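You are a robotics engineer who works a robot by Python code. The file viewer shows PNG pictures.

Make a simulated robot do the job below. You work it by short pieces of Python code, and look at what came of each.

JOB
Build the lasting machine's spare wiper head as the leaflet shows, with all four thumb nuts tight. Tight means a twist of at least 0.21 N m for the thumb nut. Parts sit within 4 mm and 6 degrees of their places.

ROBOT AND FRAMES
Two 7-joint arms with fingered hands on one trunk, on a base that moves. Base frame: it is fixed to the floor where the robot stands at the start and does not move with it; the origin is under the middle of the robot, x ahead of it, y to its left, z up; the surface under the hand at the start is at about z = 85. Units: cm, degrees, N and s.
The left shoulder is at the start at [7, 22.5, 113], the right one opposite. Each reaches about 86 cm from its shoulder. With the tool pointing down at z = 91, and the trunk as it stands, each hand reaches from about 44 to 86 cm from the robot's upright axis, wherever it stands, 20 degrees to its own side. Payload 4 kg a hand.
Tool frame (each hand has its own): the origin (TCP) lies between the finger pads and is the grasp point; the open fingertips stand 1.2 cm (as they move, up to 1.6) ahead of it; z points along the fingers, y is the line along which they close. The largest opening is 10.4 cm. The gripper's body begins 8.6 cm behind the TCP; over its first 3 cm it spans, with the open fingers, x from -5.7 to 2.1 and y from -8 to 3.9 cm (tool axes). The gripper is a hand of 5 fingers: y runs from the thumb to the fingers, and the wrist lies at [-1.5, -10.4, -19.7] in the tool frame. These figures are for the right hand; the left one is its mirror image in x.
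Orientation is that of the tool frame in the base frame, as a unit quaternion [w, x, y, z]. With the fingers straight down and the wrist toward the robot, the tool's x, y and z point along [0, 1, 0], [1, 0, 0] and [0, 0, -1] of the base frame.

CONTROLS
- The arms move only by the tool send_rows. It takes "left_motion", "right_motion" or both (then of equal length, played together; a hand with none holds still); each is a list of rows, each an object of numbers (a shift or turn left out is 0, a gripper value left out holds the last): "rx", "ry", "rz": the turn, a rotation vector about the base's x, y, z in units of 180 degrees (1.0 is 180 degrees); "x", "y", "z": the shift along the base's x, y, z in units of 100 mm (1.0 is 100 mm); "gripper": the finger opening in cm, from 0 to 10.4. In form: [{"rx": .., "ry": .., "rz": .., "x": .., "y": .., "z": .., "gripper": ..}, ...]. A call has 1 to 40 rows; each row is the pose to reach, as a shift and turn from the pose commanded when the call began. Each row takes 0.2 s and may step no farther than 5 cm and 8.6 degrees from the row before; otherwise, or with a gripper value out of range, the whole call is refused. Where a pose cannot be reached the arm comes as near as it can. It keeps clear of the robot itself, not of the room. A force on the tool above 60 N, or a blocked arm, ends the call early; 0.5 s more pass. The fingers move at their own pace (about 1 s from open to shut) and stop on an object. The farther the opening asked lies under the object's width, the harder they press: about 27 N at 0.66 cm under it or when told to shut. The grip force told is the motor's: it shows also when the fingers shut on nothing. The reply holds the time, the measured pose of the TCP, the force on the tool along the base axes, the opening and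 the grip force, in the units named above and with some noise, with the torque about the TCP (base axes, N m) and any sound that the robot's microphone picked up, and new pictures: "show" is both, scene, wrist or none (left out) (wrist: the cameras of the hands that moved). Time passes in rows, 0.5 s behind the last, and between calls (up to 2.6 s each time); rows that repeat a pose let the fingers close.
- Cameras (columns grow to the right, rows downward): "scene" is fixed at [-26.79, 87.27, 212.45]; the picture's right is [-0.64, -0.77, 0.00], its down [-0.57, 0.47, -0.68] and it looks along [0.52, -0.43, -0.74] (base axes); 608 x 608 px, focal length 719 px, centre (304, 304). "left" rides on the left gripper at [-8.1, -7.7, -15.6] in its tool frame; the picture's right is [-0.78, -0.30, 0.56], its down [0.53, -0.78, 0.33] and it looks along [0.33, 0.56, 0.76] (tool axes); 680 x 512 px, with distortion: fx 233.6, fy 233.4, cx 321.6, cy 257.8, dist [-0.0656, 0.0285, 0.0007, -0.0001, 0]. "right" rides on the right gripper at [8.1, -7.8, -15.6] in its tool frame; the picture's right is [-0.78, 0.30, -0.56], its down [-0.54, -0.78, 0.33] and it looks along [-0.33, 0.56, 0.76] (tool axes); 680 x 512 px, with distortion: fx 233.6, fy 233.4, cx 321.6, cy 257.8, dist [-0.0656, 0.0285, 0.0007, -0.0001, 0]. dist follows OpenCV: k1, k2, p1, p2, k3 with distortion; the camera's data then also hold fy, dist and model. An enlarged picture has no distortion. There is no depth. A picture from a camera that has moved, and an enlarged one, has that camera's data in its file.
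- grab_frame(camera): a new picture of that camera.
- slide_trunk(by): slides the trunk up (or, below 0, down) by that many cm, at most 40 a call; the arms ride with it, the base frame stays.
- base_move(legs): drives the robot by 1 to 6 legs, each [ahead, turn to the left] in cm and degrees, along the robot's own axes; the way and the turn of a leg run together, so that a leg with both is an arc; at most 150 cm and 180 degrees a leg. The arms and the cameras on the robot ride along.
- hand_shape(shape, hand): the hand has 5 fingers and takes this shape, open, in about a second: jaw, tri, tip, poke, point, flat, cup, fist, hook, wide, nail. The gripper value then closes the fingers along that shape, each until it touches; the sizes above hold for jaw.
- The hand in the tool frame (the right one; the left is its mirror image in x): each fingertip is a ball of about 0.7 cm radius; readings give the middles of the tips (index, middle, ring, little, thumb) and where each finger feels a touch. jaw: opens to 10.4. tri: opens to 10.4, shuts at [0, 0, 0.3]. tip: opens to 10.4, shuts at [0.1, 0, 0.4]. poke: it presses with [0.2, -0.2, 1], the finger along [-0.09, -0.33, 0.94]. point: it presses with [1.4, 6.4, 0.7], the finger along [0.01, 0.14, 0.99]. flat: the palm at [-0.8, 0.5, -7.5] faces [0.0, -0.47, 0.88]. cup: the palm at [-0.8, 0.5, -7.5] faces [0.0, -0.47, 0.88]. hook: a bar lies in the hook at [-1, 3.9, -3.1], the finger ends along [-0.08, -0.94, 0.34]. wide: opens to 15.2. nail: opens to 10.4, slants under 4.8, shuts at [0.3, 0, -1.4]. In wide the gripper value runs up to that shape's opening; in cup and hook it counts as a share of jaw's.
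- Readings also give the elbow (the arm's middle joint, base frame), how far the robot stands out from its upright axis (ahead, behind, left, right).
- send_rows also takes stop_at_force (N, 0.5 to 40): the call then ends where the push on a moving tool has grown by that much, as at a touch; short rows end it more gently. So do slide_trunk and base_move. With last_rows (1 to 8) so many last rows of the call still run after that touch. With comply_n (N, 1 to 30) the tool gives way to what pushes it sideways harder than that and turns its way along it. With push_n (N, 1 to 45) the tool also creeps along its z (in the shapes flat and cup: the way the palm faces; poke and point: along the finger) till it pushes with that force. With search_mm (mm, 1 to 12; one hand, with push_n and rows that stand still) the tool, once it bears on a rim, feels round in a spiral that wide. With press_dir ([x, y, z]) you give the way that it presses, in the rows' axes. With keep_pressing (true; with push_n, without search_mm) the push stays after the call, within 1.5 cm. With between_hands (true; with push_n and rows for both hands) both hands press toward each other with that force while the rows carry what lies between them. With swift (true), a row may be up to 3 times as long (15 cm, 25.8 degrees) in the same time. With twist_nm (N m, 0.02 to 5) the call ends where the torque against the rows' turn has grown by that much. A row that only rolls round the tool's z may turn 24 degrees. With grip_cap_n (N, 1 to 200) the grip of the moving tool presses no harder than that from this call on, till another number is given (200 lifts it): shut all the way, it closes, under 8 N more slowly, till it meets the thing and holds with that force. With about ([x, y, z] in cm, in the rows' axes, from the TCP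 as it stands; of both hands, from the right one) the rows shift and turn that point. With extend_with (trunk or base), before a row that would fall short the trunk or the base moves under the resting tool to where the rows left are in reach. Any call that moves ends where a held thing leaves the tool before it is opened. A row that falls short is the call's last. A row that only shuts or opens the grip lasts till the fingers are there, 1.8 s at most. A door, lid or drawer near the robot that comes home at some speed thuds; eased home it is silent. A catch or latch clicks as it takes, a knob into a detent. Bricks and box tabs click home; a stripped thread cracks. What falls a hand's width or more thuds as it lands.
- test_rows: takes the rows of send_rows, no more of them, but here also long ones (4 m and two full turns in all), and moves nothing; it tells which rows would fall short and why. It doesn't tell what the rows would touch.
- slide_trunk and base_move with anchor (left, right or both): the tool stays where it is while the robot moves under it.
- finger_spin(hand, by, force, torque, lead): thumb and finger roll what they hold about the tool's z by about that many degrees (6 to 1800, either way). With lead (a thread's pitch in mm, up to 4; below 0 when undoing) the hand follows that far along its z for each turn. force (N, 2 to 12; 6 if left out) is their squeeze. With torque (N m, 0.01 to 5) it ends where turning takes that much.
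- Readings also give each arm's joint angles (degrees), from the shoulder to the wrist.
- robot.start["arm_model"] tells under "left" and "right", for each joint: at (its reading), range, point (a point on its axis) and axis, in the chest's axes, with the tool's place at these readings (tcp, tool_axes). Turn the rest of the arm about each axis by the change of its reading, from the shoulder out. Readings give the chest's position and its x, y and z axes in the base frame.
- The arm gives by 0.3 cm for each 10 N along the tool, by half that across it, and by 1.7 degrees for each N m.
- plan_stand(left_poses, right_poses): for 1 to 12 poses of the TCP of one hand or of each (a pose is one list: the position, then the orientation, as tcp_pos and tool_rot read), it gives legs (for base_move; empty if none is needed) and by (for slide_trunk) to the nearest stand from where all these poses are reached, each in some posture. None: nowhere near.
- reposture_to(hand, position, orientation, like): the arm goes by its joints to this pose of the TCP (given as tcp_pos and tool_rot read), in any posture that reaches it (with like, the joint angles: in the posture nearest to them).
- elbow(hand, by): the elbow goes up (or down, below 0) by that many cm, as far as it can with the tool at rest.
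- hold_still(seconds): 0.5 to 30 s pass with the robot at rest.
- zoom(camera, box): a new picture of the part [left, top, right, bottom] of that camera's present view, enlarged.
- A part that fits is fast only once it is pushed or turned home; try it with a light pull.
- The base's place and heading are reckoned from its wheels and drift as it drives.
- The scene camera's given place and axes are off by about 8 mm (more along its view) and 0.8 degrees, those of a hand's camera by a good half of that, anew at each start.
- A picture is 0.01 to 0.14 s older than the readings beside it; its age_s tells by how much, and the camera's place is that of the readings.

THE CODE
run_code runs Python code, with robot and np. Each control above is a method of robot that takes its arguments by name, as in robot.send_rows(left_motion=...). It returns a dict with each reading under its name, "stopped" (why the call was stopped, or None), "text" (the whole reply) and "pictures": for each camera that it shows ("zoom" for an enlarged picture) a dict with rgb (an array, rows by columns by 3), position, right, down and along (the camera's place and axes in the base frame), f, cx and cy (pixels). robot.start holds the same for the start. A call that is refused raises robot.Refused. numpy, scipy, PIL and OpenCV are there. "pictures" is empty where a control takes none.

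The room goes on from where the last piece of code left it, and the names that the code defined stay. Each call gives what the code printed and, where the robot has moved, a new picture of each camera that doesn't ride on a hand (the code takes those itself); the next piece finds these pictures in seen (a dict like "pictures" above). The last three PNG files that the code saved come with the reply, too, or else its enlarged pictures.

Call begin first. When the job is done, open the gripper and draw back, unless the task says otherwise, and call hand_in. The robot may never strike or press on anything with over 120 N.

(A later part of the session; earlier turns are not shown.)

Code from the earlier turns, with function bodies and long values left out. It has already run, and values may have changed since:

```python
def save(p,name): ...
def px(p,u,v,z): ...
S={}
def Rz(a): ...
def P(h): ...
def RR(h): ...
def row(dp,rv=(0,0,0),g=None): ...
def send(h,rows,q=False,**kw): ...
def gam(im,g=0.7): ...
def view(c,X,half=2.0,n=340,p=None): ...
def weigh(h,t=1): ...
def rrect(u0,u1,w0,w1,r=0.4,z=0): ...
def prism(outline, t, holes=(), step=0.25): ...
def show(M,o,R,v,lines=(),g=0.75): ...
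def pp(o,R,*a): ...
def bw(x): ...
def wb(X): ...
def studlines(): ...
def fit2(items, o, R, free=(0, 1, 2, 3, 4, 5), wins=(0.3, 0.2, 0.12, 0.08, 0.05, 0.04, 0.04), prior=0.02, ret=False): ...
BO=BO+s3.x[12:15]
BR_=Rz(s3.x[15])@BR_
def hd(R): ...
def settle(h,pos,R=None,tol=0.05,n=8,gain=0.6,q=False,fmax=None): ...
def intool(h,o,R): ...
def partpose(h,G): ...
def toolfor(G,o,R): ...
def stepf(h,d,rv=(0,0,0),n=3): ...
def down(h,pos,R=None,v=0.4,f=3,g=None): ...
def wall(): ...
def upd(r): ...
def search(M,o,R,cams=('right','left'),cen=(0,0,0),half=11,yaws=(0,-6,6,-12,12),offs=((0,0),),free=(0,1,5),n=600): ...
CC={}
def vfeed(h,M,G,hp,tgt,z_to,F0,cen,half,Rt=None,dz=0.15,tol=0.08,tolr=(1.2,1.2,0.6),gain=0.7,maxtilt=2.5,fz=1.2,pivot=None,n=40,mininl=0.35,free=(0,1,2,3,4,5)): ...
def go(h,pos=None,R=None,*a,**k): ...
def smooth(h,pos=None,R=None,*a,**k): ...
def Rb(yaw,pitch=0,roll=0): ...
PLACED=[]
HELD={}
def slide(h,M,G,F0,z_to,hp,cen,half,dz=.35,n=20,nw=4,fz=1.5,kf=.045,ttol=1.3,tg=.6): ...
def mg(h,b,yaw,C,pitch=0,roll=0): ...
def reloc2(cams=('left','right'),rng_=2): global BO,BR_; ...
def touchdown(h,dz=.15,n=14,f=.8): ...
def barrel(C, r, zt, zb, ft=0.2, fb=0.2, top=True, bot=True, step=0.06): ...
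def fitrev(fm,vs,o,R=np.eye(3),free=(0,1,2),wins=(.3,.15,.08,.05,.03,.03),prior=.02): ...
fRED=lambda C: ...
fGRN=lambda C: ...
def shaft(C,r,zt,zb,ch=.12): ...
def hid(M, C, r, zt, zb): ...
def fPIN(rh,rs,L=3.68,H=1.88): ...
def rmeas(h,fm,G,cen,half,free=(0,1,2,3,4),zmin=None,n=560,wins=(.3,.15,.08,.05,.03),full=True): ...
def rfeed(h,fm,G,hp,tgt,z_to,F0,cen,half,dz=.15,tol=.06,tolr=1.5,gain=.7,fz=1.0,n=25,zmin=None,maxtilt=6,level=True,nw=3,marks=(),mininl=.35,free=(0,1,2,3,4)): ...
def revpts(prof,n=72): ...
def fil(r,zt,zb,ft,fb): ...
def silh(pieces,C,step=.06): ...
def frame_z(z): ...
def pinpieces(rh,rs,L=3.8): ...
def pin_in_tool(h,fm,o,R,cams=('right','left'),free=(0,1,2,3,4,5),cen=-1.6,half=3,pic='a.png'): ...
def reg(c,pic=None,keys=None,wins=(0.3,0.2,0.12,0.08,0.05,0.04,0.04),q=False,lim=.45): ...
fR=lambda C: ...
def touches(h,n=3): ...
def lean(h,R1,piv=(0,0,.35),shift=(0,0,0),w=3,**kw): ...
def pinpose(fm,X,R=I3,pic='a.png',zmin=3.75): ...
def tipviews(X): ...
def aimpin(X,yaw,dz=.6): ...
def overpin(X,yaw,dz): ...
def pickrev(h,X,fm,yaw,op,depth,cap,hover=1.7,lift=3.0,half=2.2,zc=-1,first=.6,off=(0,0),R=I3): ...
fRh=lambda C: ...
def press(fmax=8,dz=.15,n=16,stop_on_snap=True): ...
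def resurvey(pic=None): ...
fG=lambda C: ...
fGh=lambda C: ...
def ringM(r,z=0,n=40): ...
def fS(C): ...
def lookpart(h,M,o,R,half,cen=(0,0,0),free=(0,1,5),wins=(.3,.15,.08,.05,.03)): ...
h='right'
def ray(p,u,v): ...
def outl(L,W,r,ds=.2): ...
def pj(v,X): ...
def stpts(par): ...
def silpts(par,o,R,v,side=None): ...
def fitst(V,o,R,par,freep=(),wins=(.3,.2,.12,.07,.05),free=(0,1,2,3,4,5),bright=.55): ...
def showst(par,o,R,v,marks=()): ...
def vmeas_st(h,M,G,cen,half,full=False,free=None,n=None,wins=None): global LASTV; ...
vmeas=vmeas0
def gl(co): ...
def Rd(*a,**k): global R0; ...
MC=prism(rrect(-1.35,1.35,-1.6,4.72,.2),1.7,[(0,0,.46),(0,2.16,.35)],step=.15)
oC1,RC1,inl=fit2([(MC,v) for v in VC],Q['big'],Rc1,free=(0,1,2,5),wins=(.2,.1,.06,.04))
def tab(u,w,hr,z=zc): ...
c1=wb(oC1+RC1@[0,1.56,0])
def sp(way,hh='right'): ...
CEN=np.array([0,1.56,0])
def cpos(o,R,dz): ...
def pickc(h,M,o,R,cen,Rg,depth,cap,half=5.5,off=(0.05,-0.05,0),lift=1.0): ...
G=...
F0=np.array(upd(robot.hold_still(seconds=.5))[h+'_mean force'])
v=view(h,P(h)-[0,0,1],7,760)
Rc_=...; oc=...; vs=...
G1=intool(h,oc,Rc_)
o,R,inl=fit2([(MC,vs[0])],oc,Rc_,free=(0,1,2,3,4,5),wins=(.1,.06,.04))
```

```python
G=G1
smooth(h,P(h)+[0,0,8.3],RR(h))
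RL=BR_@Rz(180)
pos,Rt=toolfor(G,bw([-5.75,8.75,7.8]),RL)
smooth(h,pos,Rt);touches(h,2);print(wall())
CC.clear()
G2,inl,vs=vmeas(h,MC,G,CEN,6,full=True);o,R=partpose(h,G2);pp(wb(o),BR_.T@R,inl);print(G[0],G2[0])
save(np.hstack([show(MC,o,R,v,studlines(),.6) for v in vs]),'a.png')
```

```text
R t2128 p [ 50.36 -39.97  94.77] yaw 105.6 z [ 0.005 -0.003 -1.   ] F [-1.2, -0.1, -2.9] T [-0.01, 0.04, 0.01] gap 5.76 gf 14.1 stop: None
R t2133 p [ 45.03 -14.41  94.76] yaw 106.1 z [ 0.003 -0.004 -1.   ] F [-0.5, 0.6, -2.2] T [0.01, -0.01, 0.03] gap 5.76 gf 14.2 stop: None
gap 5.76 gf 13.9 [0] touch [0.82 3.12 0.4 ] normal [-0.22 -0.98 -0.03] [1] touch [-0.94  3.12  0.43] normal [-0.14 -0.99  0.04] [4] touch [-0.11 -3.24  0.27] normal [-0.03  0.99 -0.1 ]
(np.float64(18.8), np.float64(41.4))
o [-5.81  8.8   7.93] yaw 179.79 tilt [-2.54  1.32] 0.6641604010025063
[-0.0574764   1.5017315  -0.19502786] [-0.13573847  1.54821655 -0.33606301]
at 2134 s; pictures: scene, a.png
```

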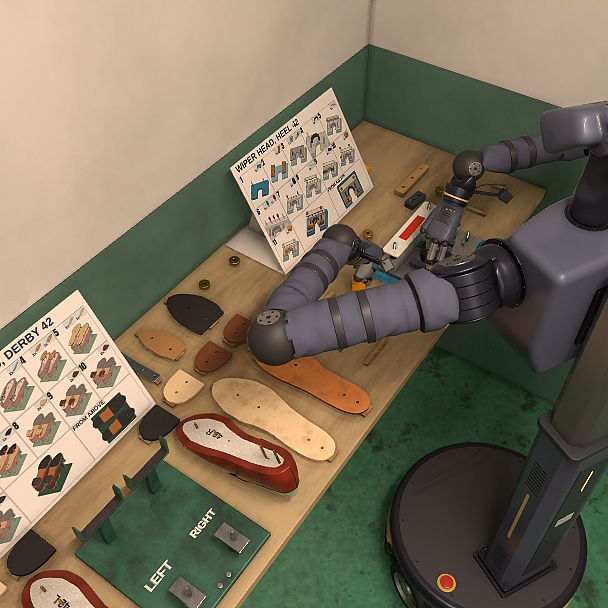

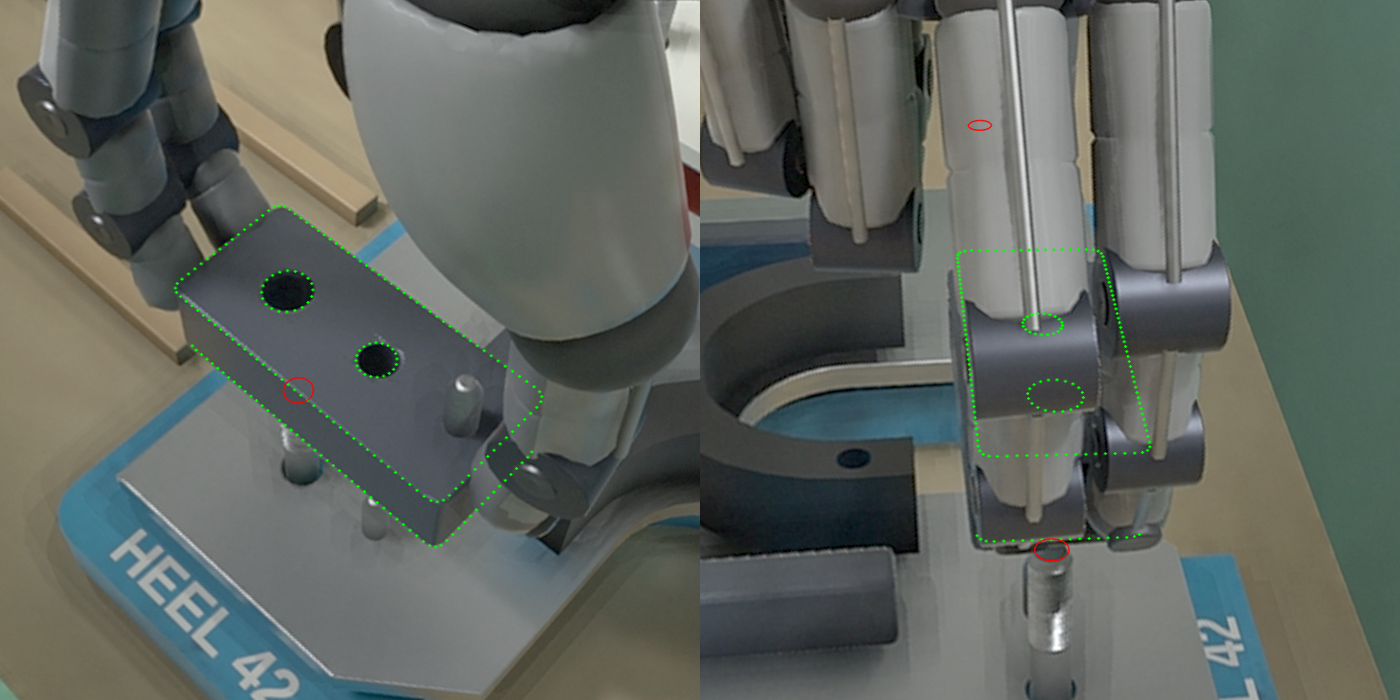

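```python
for p_,y in (([15,16,8],-140),([15,18,8],-130),([16,14,8],-150)):
    print(p_,y,end=' ');sp([([10,23,9],-110),(p_,y)],'left')
go('left',bw([11,23,9]),Rb(-115),fine=False)
go('left',bw([15,17,7]),Rb(-138),fine=False);print(wb(S['left_elbow']))
robot.hold_still(seconds=.5)
CC.clear()
G2,inl,vs=vmeas(h,MC,G,CEN,6,full=True);o,R=partpose(h,G2);pp(wb(o),BR_.T@R,inl);print(G[0],G2[0])
save(np.hstack([show(MC,o,R,v,studlines(),.6) for v in vs]),'a.png')
```

```text
[15, 16, 8] -140 [10 23  9] -110 wall 76.6 err 0.00 marg 17 elz 117 [ 60.  68. -69. 112. 104. -61. -47.]
[15 16  8] -140 wall 65.9 err 0.00 marg 32 elz 115 [ 67.  44. -70.  82. 110. -83. -78.]
[15, 18, 8] -130 [10 23  9] -110 wall 76.6 err 0.00 marg 17 elz 117 [ 60.  68. -69. 112. 104. -61. -47.]
[15 18  8] -130 wall 69.3 err 0.00 marg 35 elz 115 [ 65.  50. -69.  88. 109. -77. -70.]
[16, 14, 8] -150 [10 23  9] -110 wall 76.6 err 0.00 marg 17 elz 117 [ 60.  68. -69. 112. 104. -61. -47.]
[16 14  8] -150 wall 62.2 err 0.00 marg 25 elz 115 [ 70.  37. -71.  72. 110. -90. -88.]
L t2136 p [57.06  5.33 96.17] yaw -99.2 z [ 0.004 -0.002 -1.   ] F [0.5, 0.5, -0.4] T [0.03, -0.01, 0.0] gap 0.0 gf 0.1 stop: None
L t2137 p [62.48  0.64 94.13] yaw -122.0 z [-0.003  0.003 -1.   ] F [0.4, -0.9, 0.4] T [-0.03, 0.0, -0.02] gap 0.0 gf 0.0 stop: None
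[ 7.98382202 49.7448661  26.96855318]
o [-5.71  8.86  7.69] yaw 179.57 tilt [-0.92  0.55] 0.6461187214611872
[-0.0574764   1.5017315  -0.19502786] [-0.18084547  1.67482305 -0.04690713]
at 2137 s; pictures: scene, a.png
```

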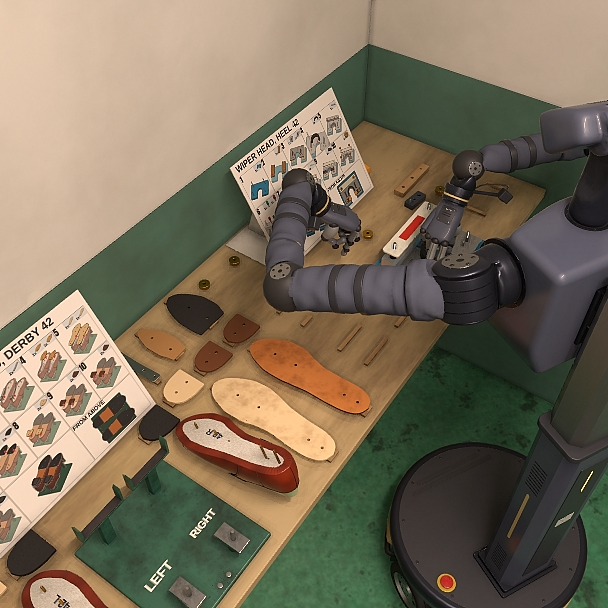

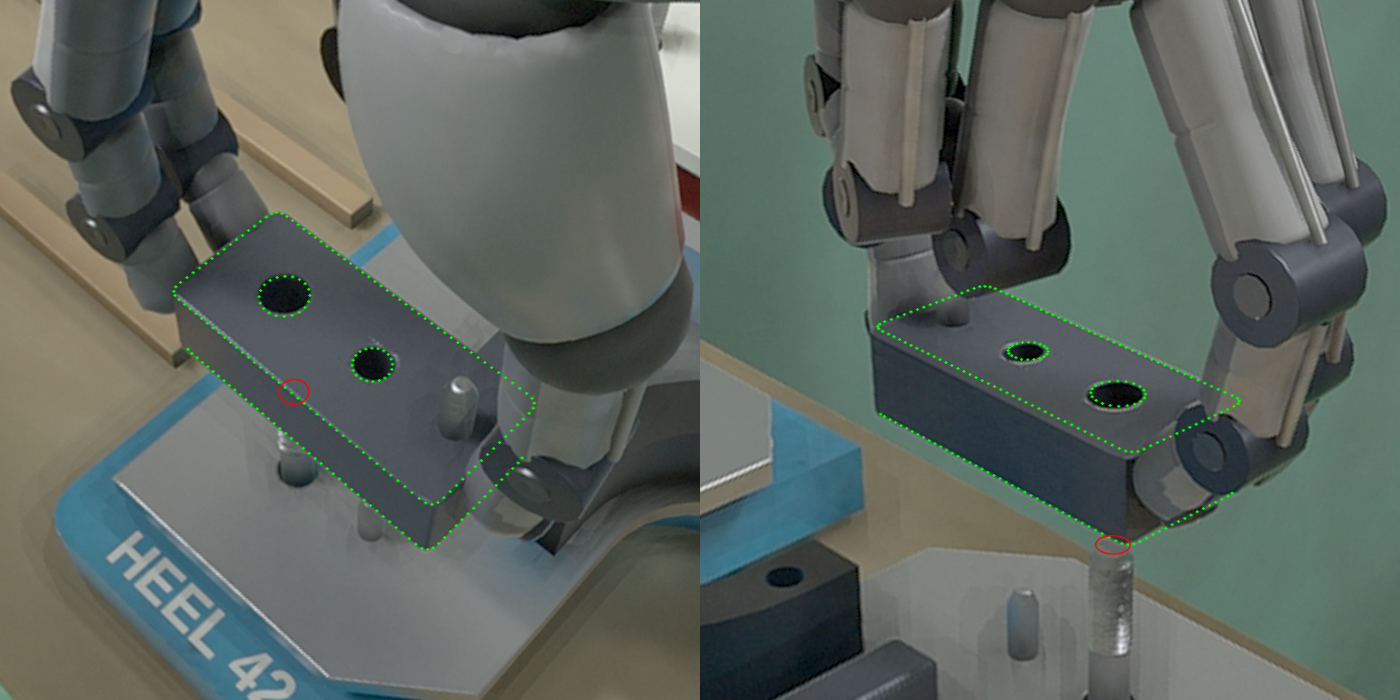

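```python
G=G2;F0=weigh(h,1.2)
res,G=vfeed(h,MC,G,[0,0,-1.7],[-5.75,8.75],5.1,F0,CEN,6,Rt=RL,dz=.35,tol=.1,tolr=(1.5,1.2,.8),nw=4,full=True,n=12,maxtilt=4)
if res=='done': res,G=vfeed(h,MC,G,[0,0,-1.7],[-5.75,8.75],4.1,F0,CEN,6,Rt=RL,dz=.17,tol=.07,tolr=(1.5,1.2,.8),nw=4,full=True,n=18,maxtilt=4)
```

```text
mean F [0.13, 0.02, -2.21] T [0.01, 0.03, 0.03] gap 5.72 touch [[0.89, 3.09, 0.37], [-0.92, 3.18, 0.45], None, None, [0.05, -3.29, 0.24]]
(0.06 0.12 z6.00 y179.5 t-0.9,0.6 i0.67|0.0 0.0 0.0) (0.03 0.08 z6.02 y-179.9 t-1.0,0.5 i0.72|-0.5 0.3 -0.1) (0.04 0.06 z5.72 y-179.9 t-1.0,0.5 i0.69|-0.3 -0.3 0.1) (0.03 0.02 z5.27 y-180.0 t1.0,0.4 i0.65|-0.3 -0.1 0.4) (0.06 0.01 z5.18 y180.0 t0.8,0.5 i0.66|-0.1 0.1 0.2) (0.02 0.11 z5.09 y-179.9 t-0.9,0.6 i0.67|-0.2 0.1 0.1) (-0.01 -0.04 z5.01 y179.7 t0.9,0.4 i0.63|0.3 -0.3 -0.1) 
 done
(-0.01 -0.04 z5.01 y179.7 t1.0,0.3 i0.64|0.0 0.0 0.0) (-0.03 -0.03 z4.89 y179.9 t1.4,0.1 i0.65|-0.2 -0.1 0.4) (-0.08 -0.03 z4.91 y179.8 t-1.5,0.6 i0.68|-0.0 0.2 0.3) (-0.05 0.04 z4.94 y179.7 t1.0,0.4 i0.64|-0.4 0.0 0.2) (-0.00 0.03 z4.75 y179.6 t0.9,0.4 i0.66|-0.5 -0.0 0.2) (0.02 0.03 z4.56 y179.6 t1.0,0.3 i0.65|-0.1 -0.3 -0.2) (0.05 0.02 z4.37 y179.7 t1.0,0.3 i0.64|-0.2 -0.0 -0.0) (0.12 -0.02 z4.23 y-179.6 t-0.1,0.1 i0.63|0.0 0.1 0.1) (-0.00 0.02 z4.24 y-179.6 t0.2,-0.2 i0.65|-0.2 -0.3 0.1) (-0.04 0.01 z4.07 y-179.8 t0.0,-0.2 i0.65|-0.3 0.0 0.0) 
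 done
at 2152 s; pictures: scene, a.png
```

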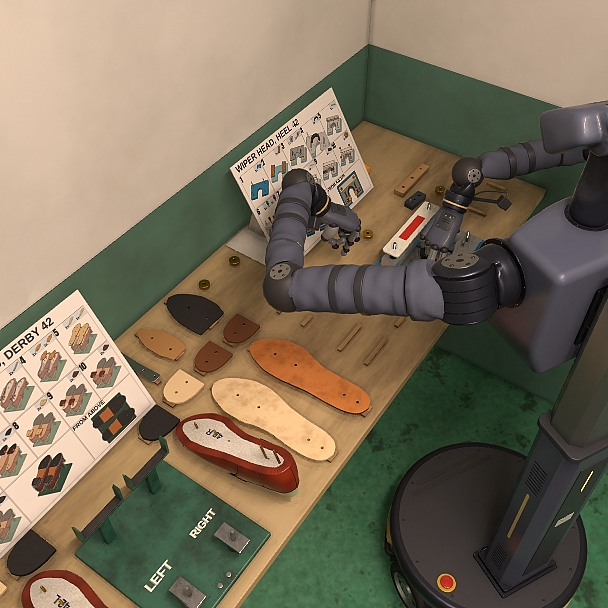

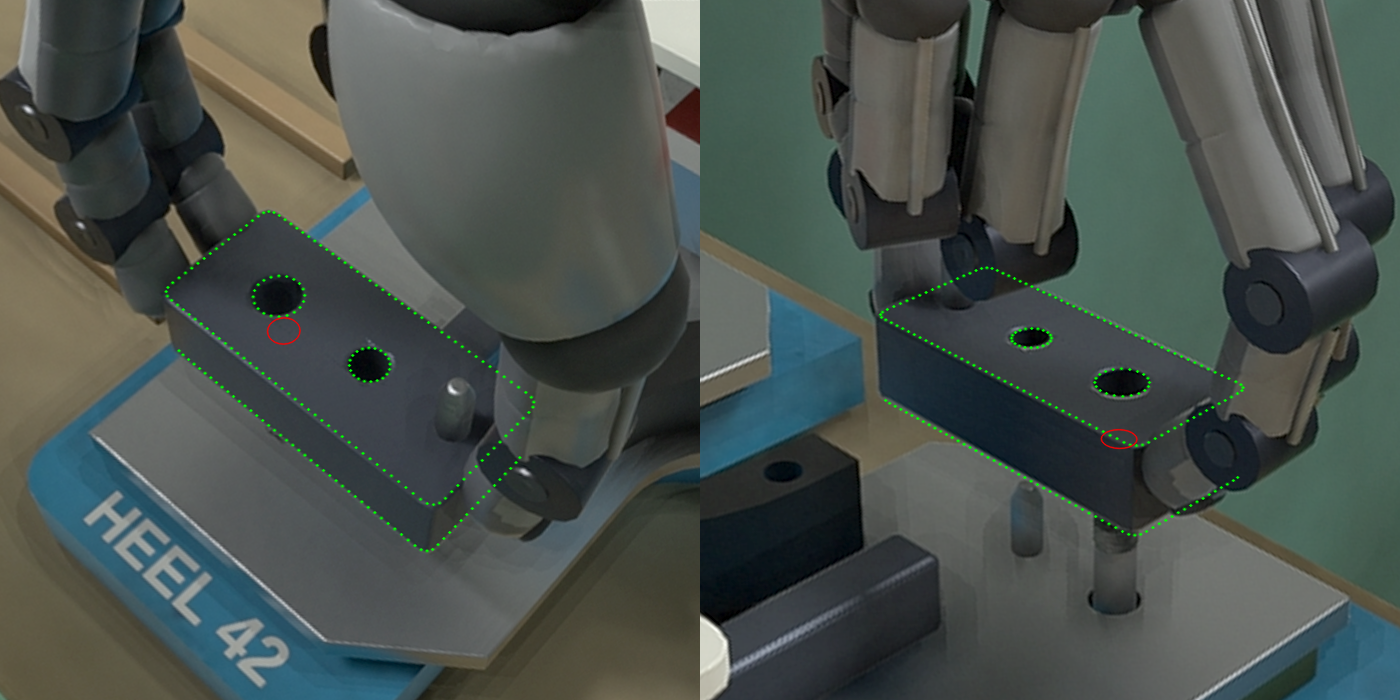

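```python
res,G=slide(h,MC,G,F0,1.3,[0,0,-1.7],CEN,6,dz=.28,n=22,nw=3,ttol=2.0)
```

```text
(-5.78 8.75 z4.09 y180.0 t-0.1,-0.1 i0.61|-0.2 0.0 -0.1) (-5.77 8.76 z3.78 y-179.6 t0.9,-0.3 i0.66|0.4 0.3 0.2) (-5.66 8.77 z3.55 y179.6 t-1.9,-0.2 i0.62|-0.1 0.1 0.0) (-5.79 8.72 z3.24 y-179.7 t0.6,-0.6 i0.66|-0.2 0.0 -0.4) (-5.77 8.70 z2.94 y-179.8 t0.7,-0.2 i0.66|0.0 0.3 -0.2) (-5.81 8.74 z2.63 y-179.8 t1.1,0.0 i0.69|0.3 0.2 -0.2) (-5.76 8.69 z2.40 y179.3 t-0.3,0.4 i0.66|0.6 -0.0 0.4) (-5.68 8.73 z2.09 y179.3 t0.0,0.4 i0.66|-0.5 0.3 0.4) (-5.62 8.70 z1.82 y179.9 t-0.2,0.7 i0.71|-0.1 -0.0 -0.1) (-5.66 8.78 z1.52 y179.9 t0.0,0.6 i0.69|0.0 0.3 0.3) (-5.73 8.72 z1.27 y179.9 t0.6,0.5 i0.68|-0.2 -0.1 0.9) 
 done
at 2160 s; pictures: scene, a.png
```

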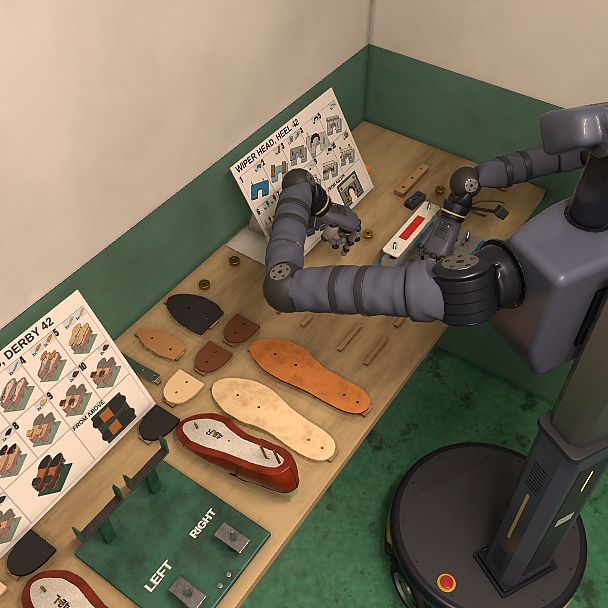

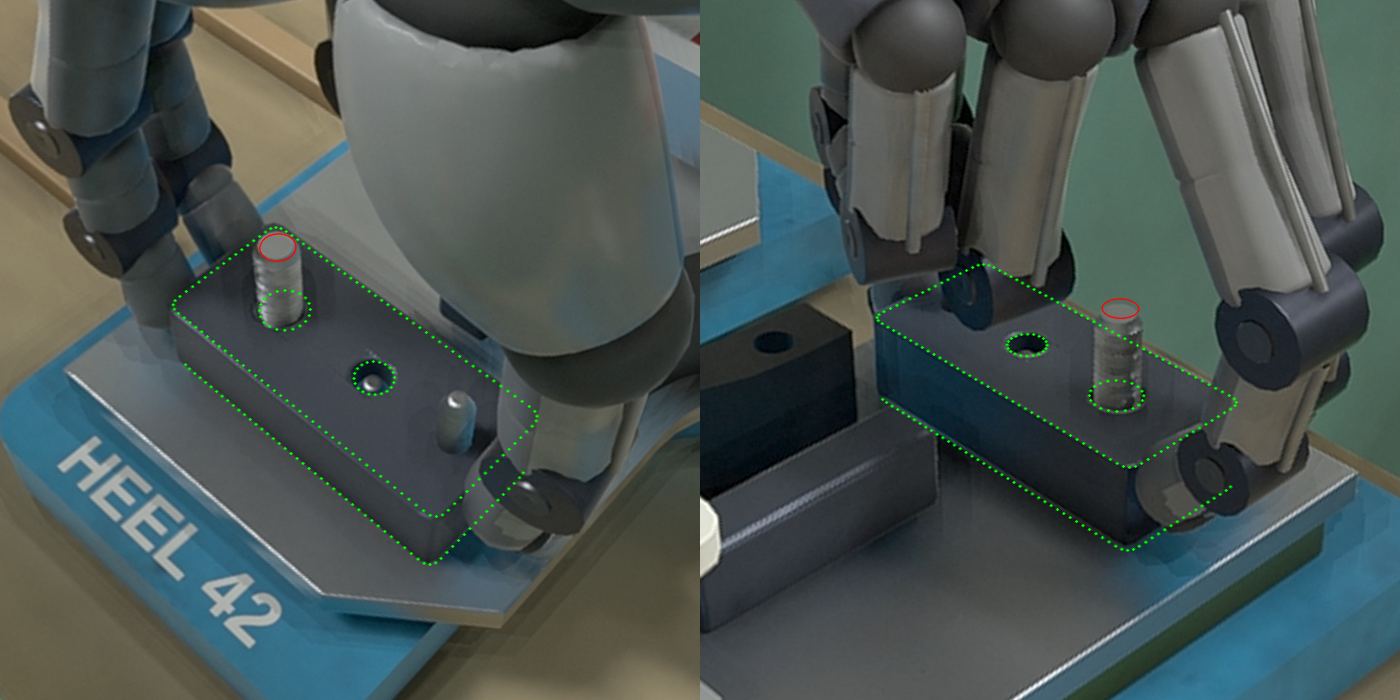

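```python
for i in range(4):
    f_=stepf(h,[0,0,-.07])-F0;print(wb(P(h)).round(2),f_.round(1))
    if f_[2]>2: break
send(h,[row([0,0,0.03],g=7.4)]*3)
G,inl,vs=vmeas(h,MC,G,CEN,6,full=True);oCL,RCL=partpose(h,G);pp(wb(oCL),BR_.T@RCL,inl)
send(h,[row([0,0,0.5*i]) for i in range(1,15)],stop_at_force=3)
HELD.clear()
MC=prism(rrect(-1.35,1.35,-1.6,4.72,.2),1.63,[(0,0,.46),(0,2.16,.35)],step=.15)
PLACED.append(['CL',MC,wb(oCL),BR_.T@RCL,(0,-1.6),False])
save(np.hstack([show(MC,oCL,RCL,view(c_,oCL+RCL@CEN,6,700),studlines(),.6) for c_ in('right','left')]),'a.png')
sp([([-3,-17,10],45),([8,-19,8],0),([14,-18.5,5],-7.5),(c1,-7.5),([14,-18.5,3],-7.5),([4,-20,3],-45),([4,-20,-.5],-45),([4,-20,4],-45),([4,-20,4],45),([4,-20,-.5],45)])
```

```text
[-5.85  7.15  2.91] [-0.3 -0.4  1.4]
[-5.85  7.15  2.91] [-0.3  0.   2. ]
R t2163 p [ 45.12 -14.41  89.95] yaw 106.1 z [ 0.003 -0.004 -1.   ] F [1.4, -0.6, 0.1] T [0.01, 0.01, 0.03] gap 7.43 gf 0.1 stop: None
o [-5.69  8.78  2.97] yaw 179.95 tilt [-0.18 -0.51] 0.684931506849315
R t2166 p [ 45.03 -14.43  96.96] yaw 106.1 z [ 0.003 -0.004 -1.   ] F [-0.8, -0.8, 0.4] T [-0.02, 0.02, -0.01] gap 7.43 gf 0.1 stop: None
[ -3 -17  10] 45 wall 12.7 err 0.00 marg 34 elz 119 [ 80.  57. -88. 100. 105. -53. -38.]
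[  8 -19   8] 0 wall 12.8 err 0.00 marg 44 elz 120 [ 83.  43. -96.  91.  68. -46.  29.]
[ 14.  -18.5   5. ] -8 wall 15.1 err 0.00 marg 51 elz 119 [ 81.  31. -96.  77.  63. -46.  36.]
[ 13.9 -18.5  -0.3] -8 wall 18.2 err 0.00 marg 50 elz 116 [ 76.  29. -97.  73.  60. -41.  37.]
[ 14.  -18.5   3. ] -8 wall 18.4 err 0.00 marg 50 elz 116 [ 79.  30. -96.  75.  62. -44.  37.]
[  4 -20   3] -45 wall 15.7 err 0.00 marg 42 elz 117 [ 76.  40. -96. 100.  39. -73.  88.]
[  4.  -20.   -0.5] -45 wall 15.8 err 0.00 marg 42 elz 115 [ 73.  39. -97.  97.  35. -70.  90.]
[  4 -20   4] -45 wall 15.6 err 0.00 marg 41 elz 116 [ 77.  40. -95. 100.  40. -74.  88.]
[  4 -20   4] 45 wall 13.8 err 0.00 marg 43 elz 118 [ 78.  44. -93.  77. 113. -51. -53.]
[  4.  -20.   -0.5] 45 wall 14.9 err 0.00 marg 50 elz 116 [ 73.  42. -93.  73. 114. -48. -57.]
at 2166 s; pictures: scene, a.png
```

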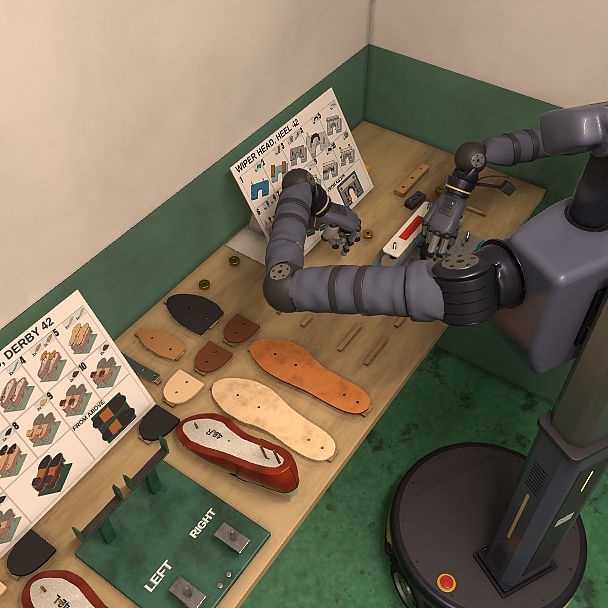

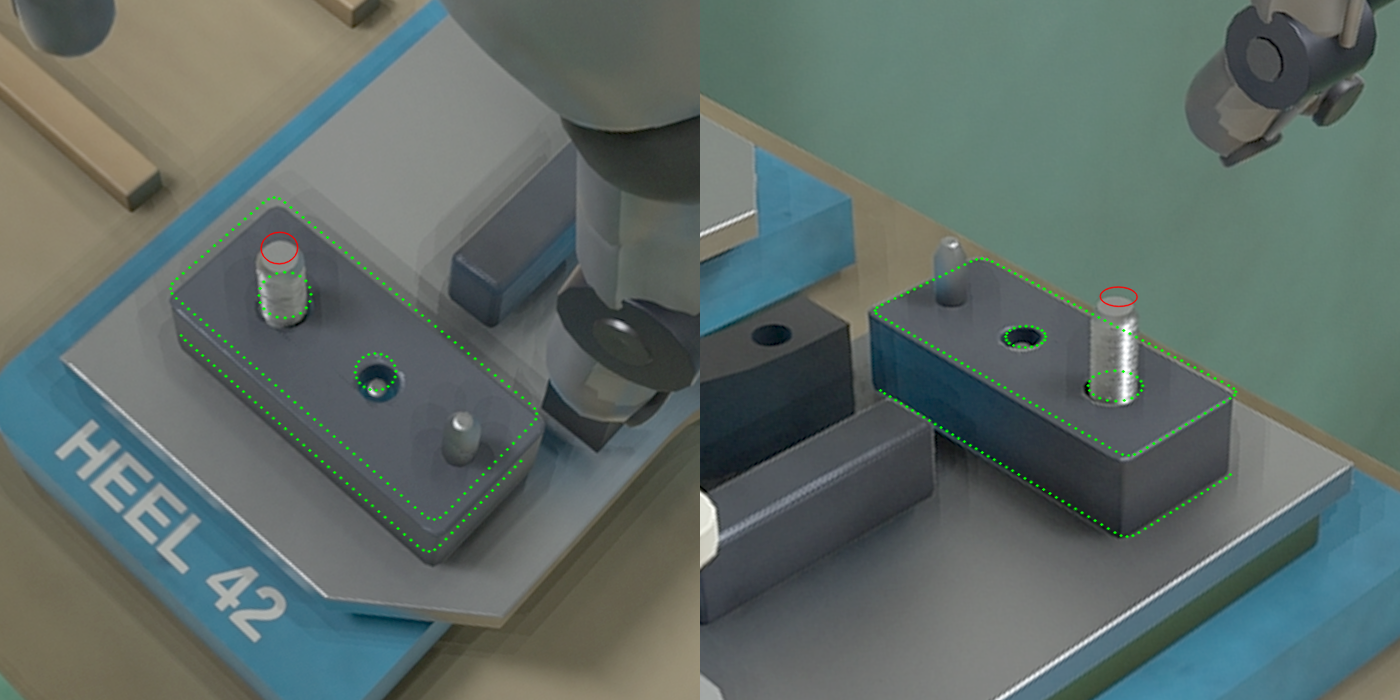

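```python
go(h,bw([-4,-19,10]),Rb(60),fine=False)
go(h,bw([10,-21,9]),Rb(-7.5),g=3.7,fine=False)
down(h,cpos(oC1,RC1,3.2),Rb(-7.5),v=1)
robot.hold_still(seconds=.5)
oC1,RC1,v=lookpart(h,MC,oC1,RC1,5.5,cen=CEN);a_=show(MC,oC1,RC1,v,g=.6)
Rg=Rb(hd(BR_.T@RC1))
settle(h,cpos(oC1,RC1,1.9),Rg,tol=.08,n=5,gain=.8,q=True)
oC1,RC1,v=lookpart(h,MC,oC1,RC1,5.5,cen=CEN)
print(RR(h).T@(cpos(oC1,RC1,0)-P(h)))
save(np.hstack([a_,show(MC,oC1,RC1,v,g=.6)]),'a.png')
```

```text
R t2168 p [ 54.02 -39.21  97.09] yaw 76.1 z [ 0.001  0.006 -1.   ] F [-0.3, 0.2, -0.8] T [-0.03, 0.0, -0.03] gap 7.43 gf 0.2 stop: None
R t2171 p [ 68.17 -37.11  96.27] yaw 8.2 z [ 0.001  0.004 -1.   ] F [-1.2, -0.3, 0.2] T [-0.02, -0.01, -0.01] gap 3.64 gf 0.0 stop: None
R t2174 p [ 71.1  -34.1   89.99] yaw 8.1 z [-0.004 -0.002 -1.   ] F [0.1, 0.6, 0.5] T [0.03, 0.02, 0.02] gap 3.64 gf 0.1 stop: None
o [ 13.69 -20.08  -0.3 ] yaw -6.61 tilt [0. 0.] 0.64 in tool [-1.31  0.08  3.13]
o [ 13.7  -20.04  -0.3 ] yaw -7.26 tilt [0. 0.] 0.61 in tool [-1.51  0.    1.84]
[0.04835045 0.01655416 1.84596   ]
at 2176 s; pictures: scene, a.png
```

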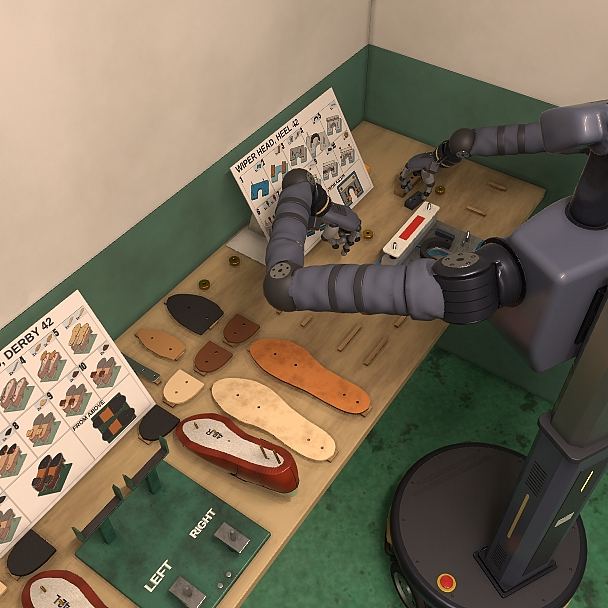

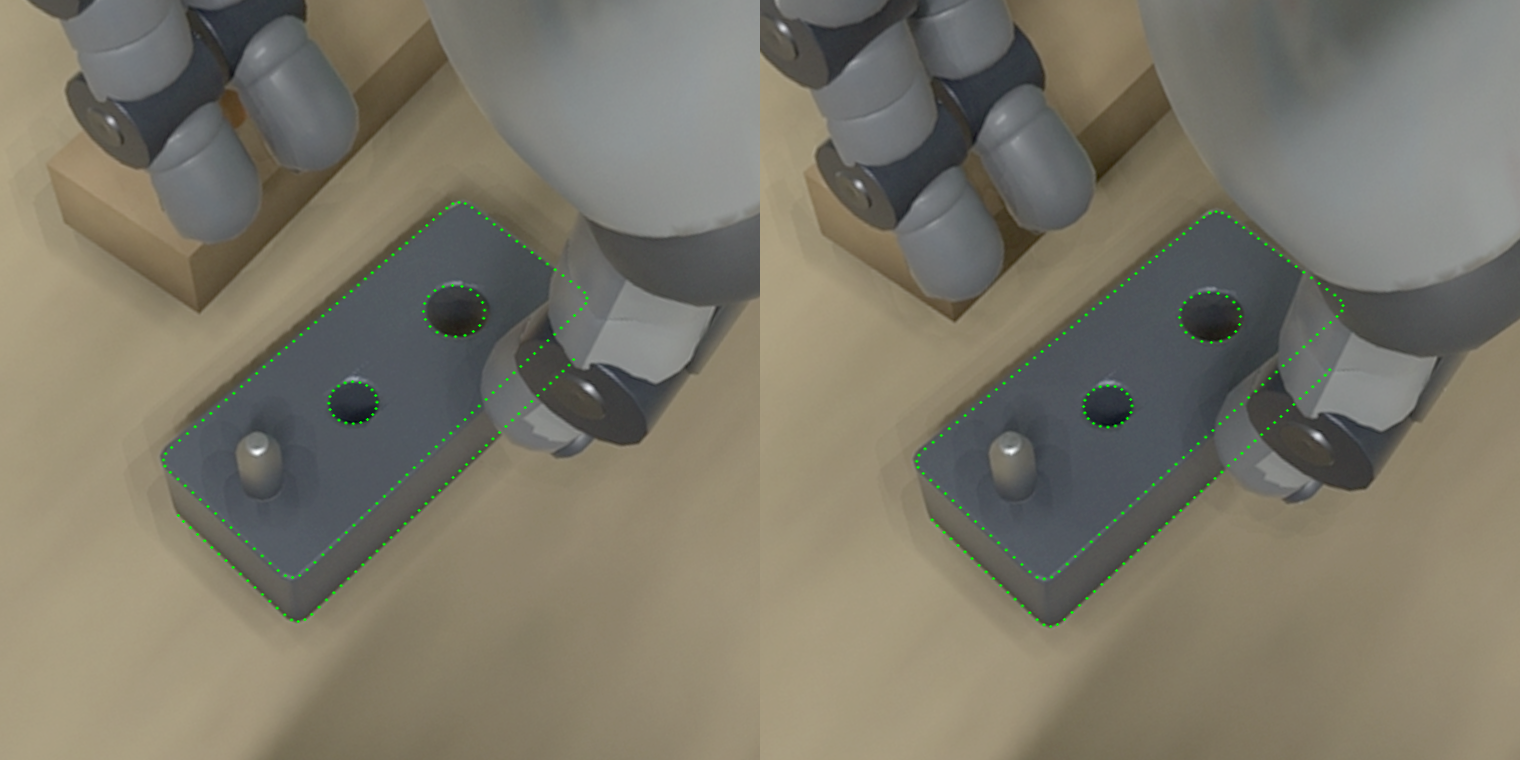

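```python
Xh=px(v,195,320,BO[2]-2);Xh2=px(v,408,122,BO[2]-2);print(RC1.T@(Xh-oC1-RC1@CEN),RC1.T@(Xh2-oC1-RC1@CEN))
assert (RC1.T@(Xh-oC1))[0]>3.6
G,Gm=pickc(h,MC,oC1,RC1,CEN,Rg,0.05,12,lift=.8)
smooth(h,bw([12,-18.5,.5]),Rb(-45),v=.8,w=4)
F0=weigh(h,.6)
for i in range(9):
    f_=stepf(h,[0,0,-.17])-F0
    if f_[2]>1.3: break
print(wb(P(h)).round(2),f_.round(1))
send(h,[row([0,0,0.03],g=3.9)]*3)
oC1,RC1,v=lookpart(h,MC,bw(np.r_[wb(partpose(h,G)[0])[:2],-.35]),BR_@Rz(-45),5.5,cen=CEN)
send(h,[row([0,0,0.5*i]) for i in range(1,10)],stop_at_force=3)
save(show(MC,oC1,RC1,v,g=.6),'a.png')
```

```text
[ 3.69306952  0.4584936  -1.70283957] [ 4.15880431 -5.0702837  -1.70283957]
R t2178 p [ 71.22 -33.69  86.82] yaw 9.5 z [-0.004 -0.002 -1.   ] F [-0.6, -0.5, 0.7] T [-0.01, 0.02, 0.01] gap 3.62 gf 0.1 stop: None
o [ 13.67 -20.04  -0.3 ] yaw -7.66 tilt [0. 0.] 0.69 in tool [-1.67 -0.18 -0.04]
o [ 13.68 -19.91  -0.3 ] yaw -7.68 tilt [0. 0.] 0.75 in tool [-1.43 -0.    0.11]
o [ 13.63 -20.04  -0.3 ] yaw -7.75 tilt [0. 0.] 0.71 in tool [-1.62 -0.06  0.06]
o [ 13.67 -20.15  -0.3 ] yaw -7.62 tilt [0. 0.] 0.71 in tool [-1.73  0.    0.02]
o [ 13.6  -20.02  -0.3 ] yaw -7.67 tilt [0. 0.] 0.73 in tool [-1.46 -0.25 -0.06]
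mean F [-2.52, 0.35, 2.08] T [0.03, -0.11, -0.01] gap 3.78 touch [None, [-0.75, 3.93, 0.22], None, None, None]
gap 2.47 gf 12.3 [0] touch [0.92 1.37 0.43] normal [ 0.12 -0.99  0.12] [1] touch [-0.78  1.4   0.32] normal [-0.01 -1.   -0.06] [4] touch [-0.   -1.4   0.28] normal [-0.01  1.   -0.08]
mean F [-0.23, -0.16, -2.26] T [0.0, -0.01, -0.01] gap 2.35 touch [[0.89, 1.4, 0.37], [-0.77, 1.4, 0.44], None, None, [-0.07, -1.42, 0.32]]
weight [ 2.29 -0.51 -4.34]
o [ 13.53 -19.89   0.61] yaw -7.59 tilt [-1.16  2.59] 0.72 in tool [-1.2  -0.2  -0.38]
R t2191 p [ 69.31 -34.24  87.74] yaw -29.3 z [ 0.003  0.002 -1.   ] F [-0.8, 0.0, -1.6] T [-0.01, 0.04, -0.01] gap 2.35 gf 12.0 stop: None
mean F [0.25, -0.1, -2.18] T [-0.03, 0.02, -0.01] gap 2.35 touch [[0.87, 1.4, 0.42], [-0.78, 1.49, 0.43], None, None, [-0.03, -1.4, 0.32]]
[ 12.14 -18.5   -0.48] [-0.6  0.8  2.4]
R t2198 p [ 69.26 -34.34  86.52] yaw -29.3 z [ 0.003  0.002 -1.   ] F [0.0, -1.0, -0.2] T [-0.02, 0.02, 0.02] gap 3.96 gf 0.1 stop: None
o [ 11.05 -19.27  -0.35] yaw -45.97 tilt [0. 0.] 0.7 in tool [-1.19 -0.1  -0.3 ]
R t2200 p [ 69.22 -34.26  91.14] yaw -29.3 z [ 0.003 -0.001 -1.   ] F [0.5, -0.5, -0.7] T [-0.02, 0.0, -0.01] gap 3.96 gf 0.1 stop: None
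at 2200 s; pictures: scene, a.png
```

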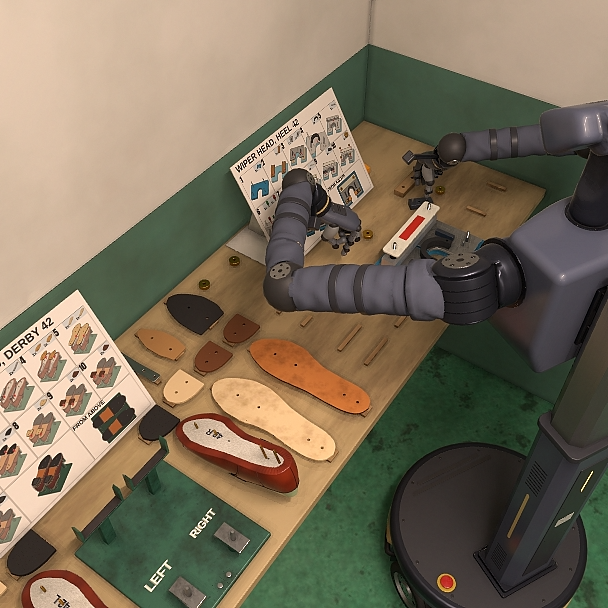

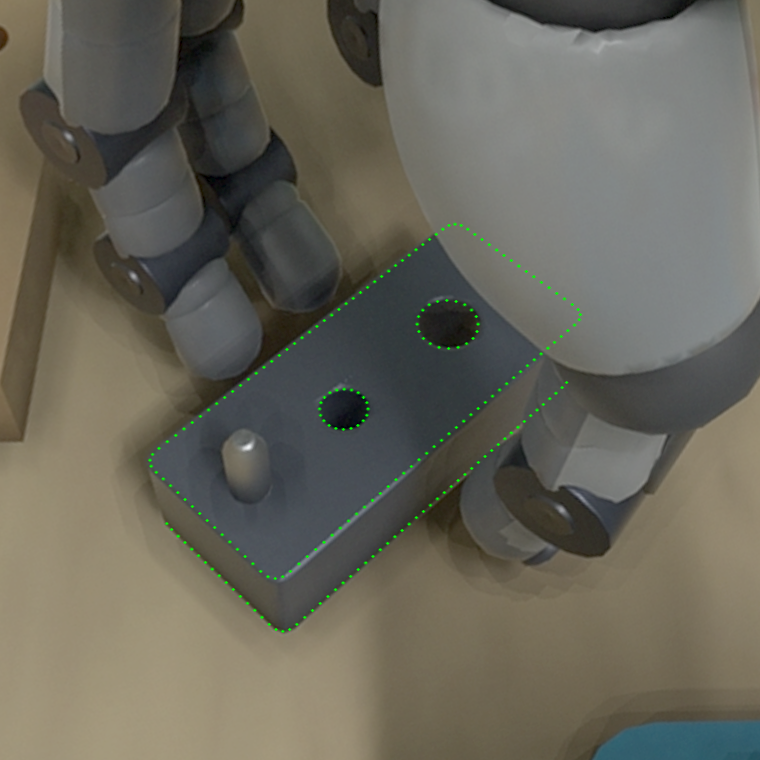

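```python
Rg=Rb(hd(BR_.T@RC1)+90)
go(h,cpos(oC1,RC1,5.5),Rb(0),g=7.5,fine=False)
go(h,cpos(oC1,RC1,5.0),Rg,fine=False);print(wall())
robot.hold_still(seconds=.5)
oC1,RC1,v=lookpart(h,MC,oC1,RC1,5.5,cen=CEN)
Rg=Rb(hd(BR_.T@RC1)+90)
down(h,cpos(oC1,RC1,2.2),Rg,v=.7)
settle(h,cpos(oC1,RC1,1.9),Rg,tol=.08,n=5,gain=.8,q=True)
oC1,RC1,v=lookpart(h,MC,oC1,RC1,5.5,cen=CEN)
v2=view(h,cpos(oC1,RC1,0),13,760)
save(np.hstack([gam(v2['rgb'],.6),show(MC,oC1,RC1,v,g=.6)]),'a.png')
```

```text
R t2202 p [ 69.56 -34.09  92.42] yaw 15.8 z [ 0.005 -0.004 -1.   ] F [0.1, -0.1, -0.3] T [0.05, 0.06, 0.0] gap 7.29 gf 0.0 stop: None
R t2204 p [ 69.31 -33.89  91.59] yaw 59.8 z [-0.004  0.001 -1.   ] F [-0.5, 0.4, 0.4] T [-0.02, 0.01, 0.01] gap 7.29 gf 0.0 stop: None
(np.float64(19.6), np.float64(18.1))
o [ 10.88 -19.39  -0.35] yaw -46.21 tilt [0. 0.] 0.63 in tool [-0.09 -1.81  4.78]
R t2206 p [ 69.24 -34.1   89.04] yaw 59.7 z [-0.004 -0.001 -1.   ] F [0.0, -0.4, -0.3] T [0.03, 0.01, 0.02] gap 7.29 gf 0.0 stop: None
o [ 10.99 -19.46  -0.35] yaw -46.11 tilt [0. 0.] 0.67 in tool [-0.17 -1.47  1.93]
at 2207 s; pictures: scene, a.png
```

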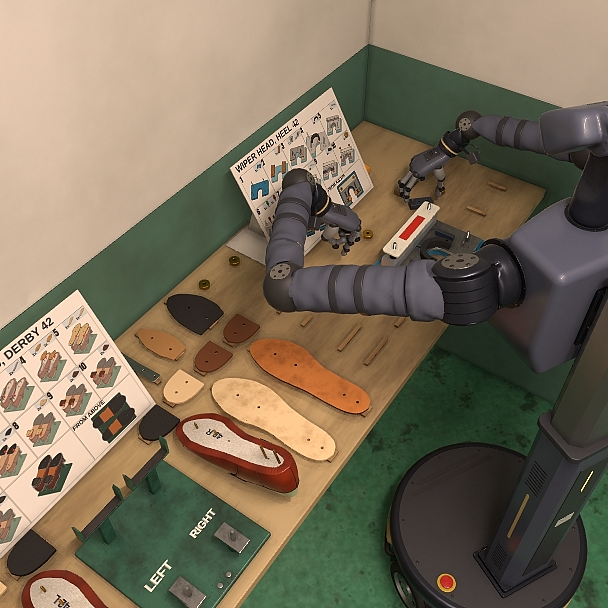

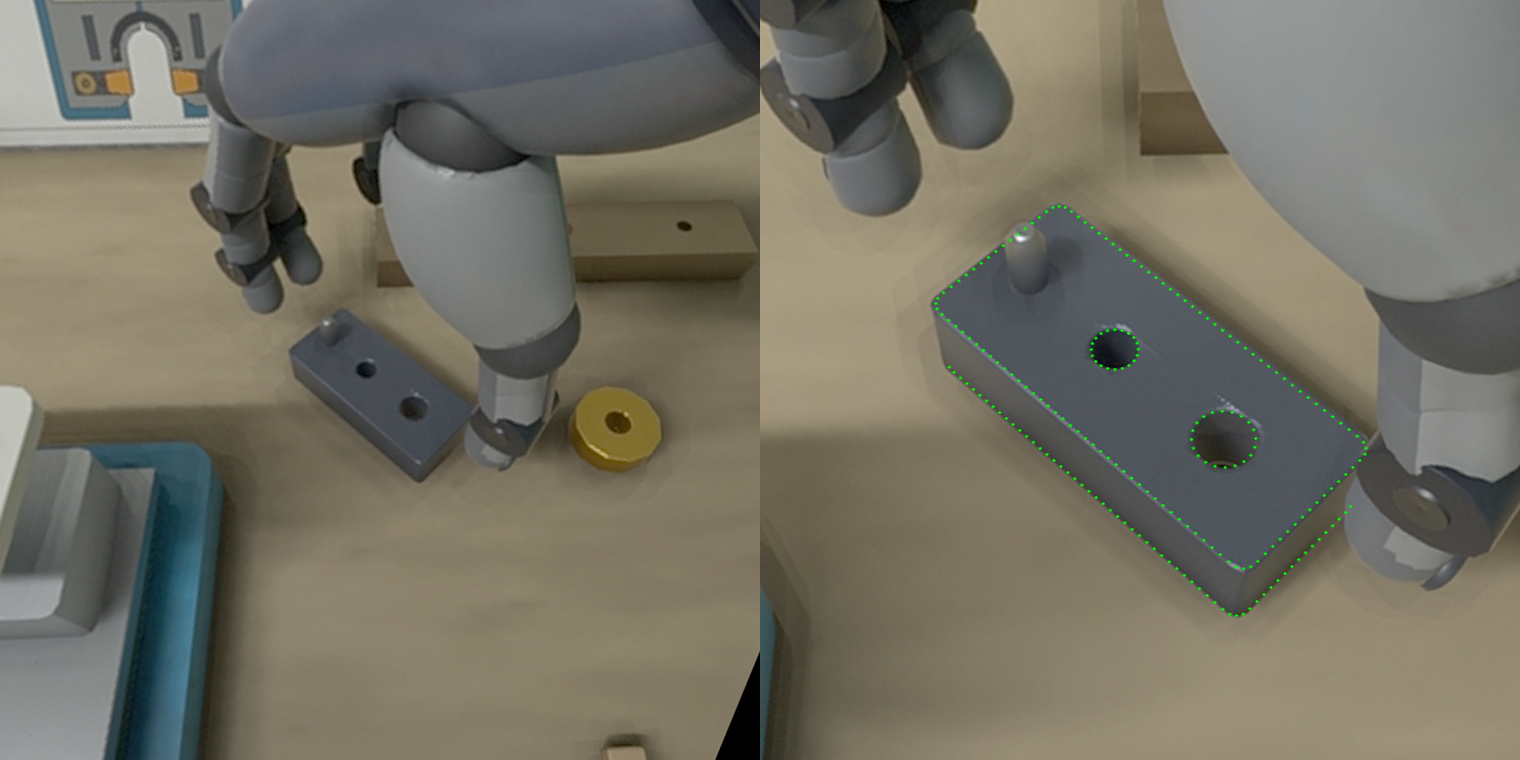

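```python
G,Gm=pickc(h,MC,oC1,RC1,CEN,Rg,.2,14);print(G[0],Gm[0])
assert all(S['right_touch'][i] is not None for i in (0,1,4))
HELD['right']=(MC,(0,-1.63))
smooth(h,P(h)+[0,0,2.2],RR(h))
smooth(h,bw([5,-22,3]),Rb(50));
smooth(h,bw([-5.5,-19.5,3]),Rb(90),w=4);print(wall())
smooth(h,P(h)+[0,0,5],RR(h))
pos,Rt=toolfor(G,bw([-5.75,-8.75,7.8]),BR_)
smooth(h,pos,Rt);touches(h,2);print(wall())
robot.hold_still(seconds=.5)
CC.clear()
G2,inl,vs=vmeas(h,MC,G,CEN,6,full=True);o,R=partpose(h,G2);pp(wb(o),BR_.T@R,inl);print(G[0],G2[0])
save(np.hstack([show(MC,o,R,v,studlines(),.6) for v in vs]),'a.png')
```

```text
R t2209 p [ 69.65 -34.24  86.62] yaw 59.1 z [ 0.009  0.002 -1.   ] F [0.1, 0.8, 0.8] T [-0.02, 0.01, 0.04] gap 7.29 gf 0.1 stop: None
o [ 10.86 -19.43  -0.35] yaw -46.18 tilt [0. 0.] 0.89 in tool [ 0.36 -1.73 -0.2 ]
o [ 10.86 -19.49  -0.35] yaw -46.06 tilt [0. 0.] 0.84 in tool [ 0.09 -1.76 -0.26]
o [ 10.77 -19.48  -0.35] yaw -46.20 tilt [0. 0.] 0.84 in tool [ 0.07 -1.67 -0.21]
mean F [-0.27, 0.23, 0.24] T [0.01, 0.0, 0.02] gap 7.29 touch None
gap 5.77 gf 14.2 [0] touch [0.92 3.19 0.44] normal [-0.06 -0.99  0.1 ] [1] touch [-0.92  3.14  0.37] normal [-0.18 -0.98 -0.03] [4] touch [ 0.02 -3.23  0.34] normal [0.31 0.95 0.07]
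mean F [0.12, 0.06, -2.03] T [0.02, 0.04, 0.01] gap 5.8 touch [[0.89, 3.2, 0.3], [-0.89, 3.25, 0.38], None, None, [0.06, -3.15, 0.31]]
weight [ 0.39 -0.17 -2.27]
o [ 10.73 -19.55   0.85] yaw -46.32 tilt [0.55 0.61] 0.82 in tool [-0.03 -1.71 -0.39]
[ 0.02318646 -1.62604012 -0.18042554] [-0.03356207 -1.706336   -0.39245766]
R t2218 p [ 69.34 -34.28  89.84] yaw 59.1 z [ 0.009  0.002 -1.   ] F [0.1, 0.5, -1.3] T [0.03, 0.03, -0.02] gap 5.8 gf 14.3 stop: None
R t2220 p [ 63.45 -39.61  90.04] yaw 66.0 z [-0.004  0.001 -1.   ] F [0.0, 0.2, -1.8] T [-0.01, 0.05, 0.0] gap 5.81 gf 13.7 stop: None
R t2223 p [ 52.74 -39.98  90.39] yaw 105.6 z [ 0.001 -0.004 -1.   ] F [0.5, 0.7, -2.1] T [-0.03, 0.04, -0.01] gap 5.76 gf 13.9 stop: None
(np.float64(14.5), np.float64(14.7))
R t2224 p [ 52.66 -40.04  95.31] yaw 105.6 z [ 0.    -0.002 -1.   ] F [-0.9, 0.7, -3.0] T [-0.01, 0.03, 0.03] gap 5.73 gf 13.9 stop: None
R t2227 p [ 49.09 -28.11  94.91] yaw 105.6 z [ 0.003  0.01  -1.   ] F [0.5, -0.3, -2.3] T [-0.01, -0.01, 0.04] gap 5.73 gf 14.4 stop: None
gap 5.73 gf 14.4 [0] touch [0.84 3.23 0.4 ] normal [-0.2  -0.98  0.03] [1] touch [-0.98  3.14  0.4 ] normal [-0.27 -0.96  0.01] [4] touch [-0.   -3.21  0.29] normal [0.1  0.99 0.07]
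(np.float64(15.1), np.float64(26.8))
o [-5.59 -8.48  7.76] yaw -0.04 tilt [2.28 0.36] 0.7266514806378133
[ 0.02318646 -1.62604012 -0.18042554] [-0.16680362 -1.40609237 -0.03786058]
at 2229 s; pictures: scene, a.png
```

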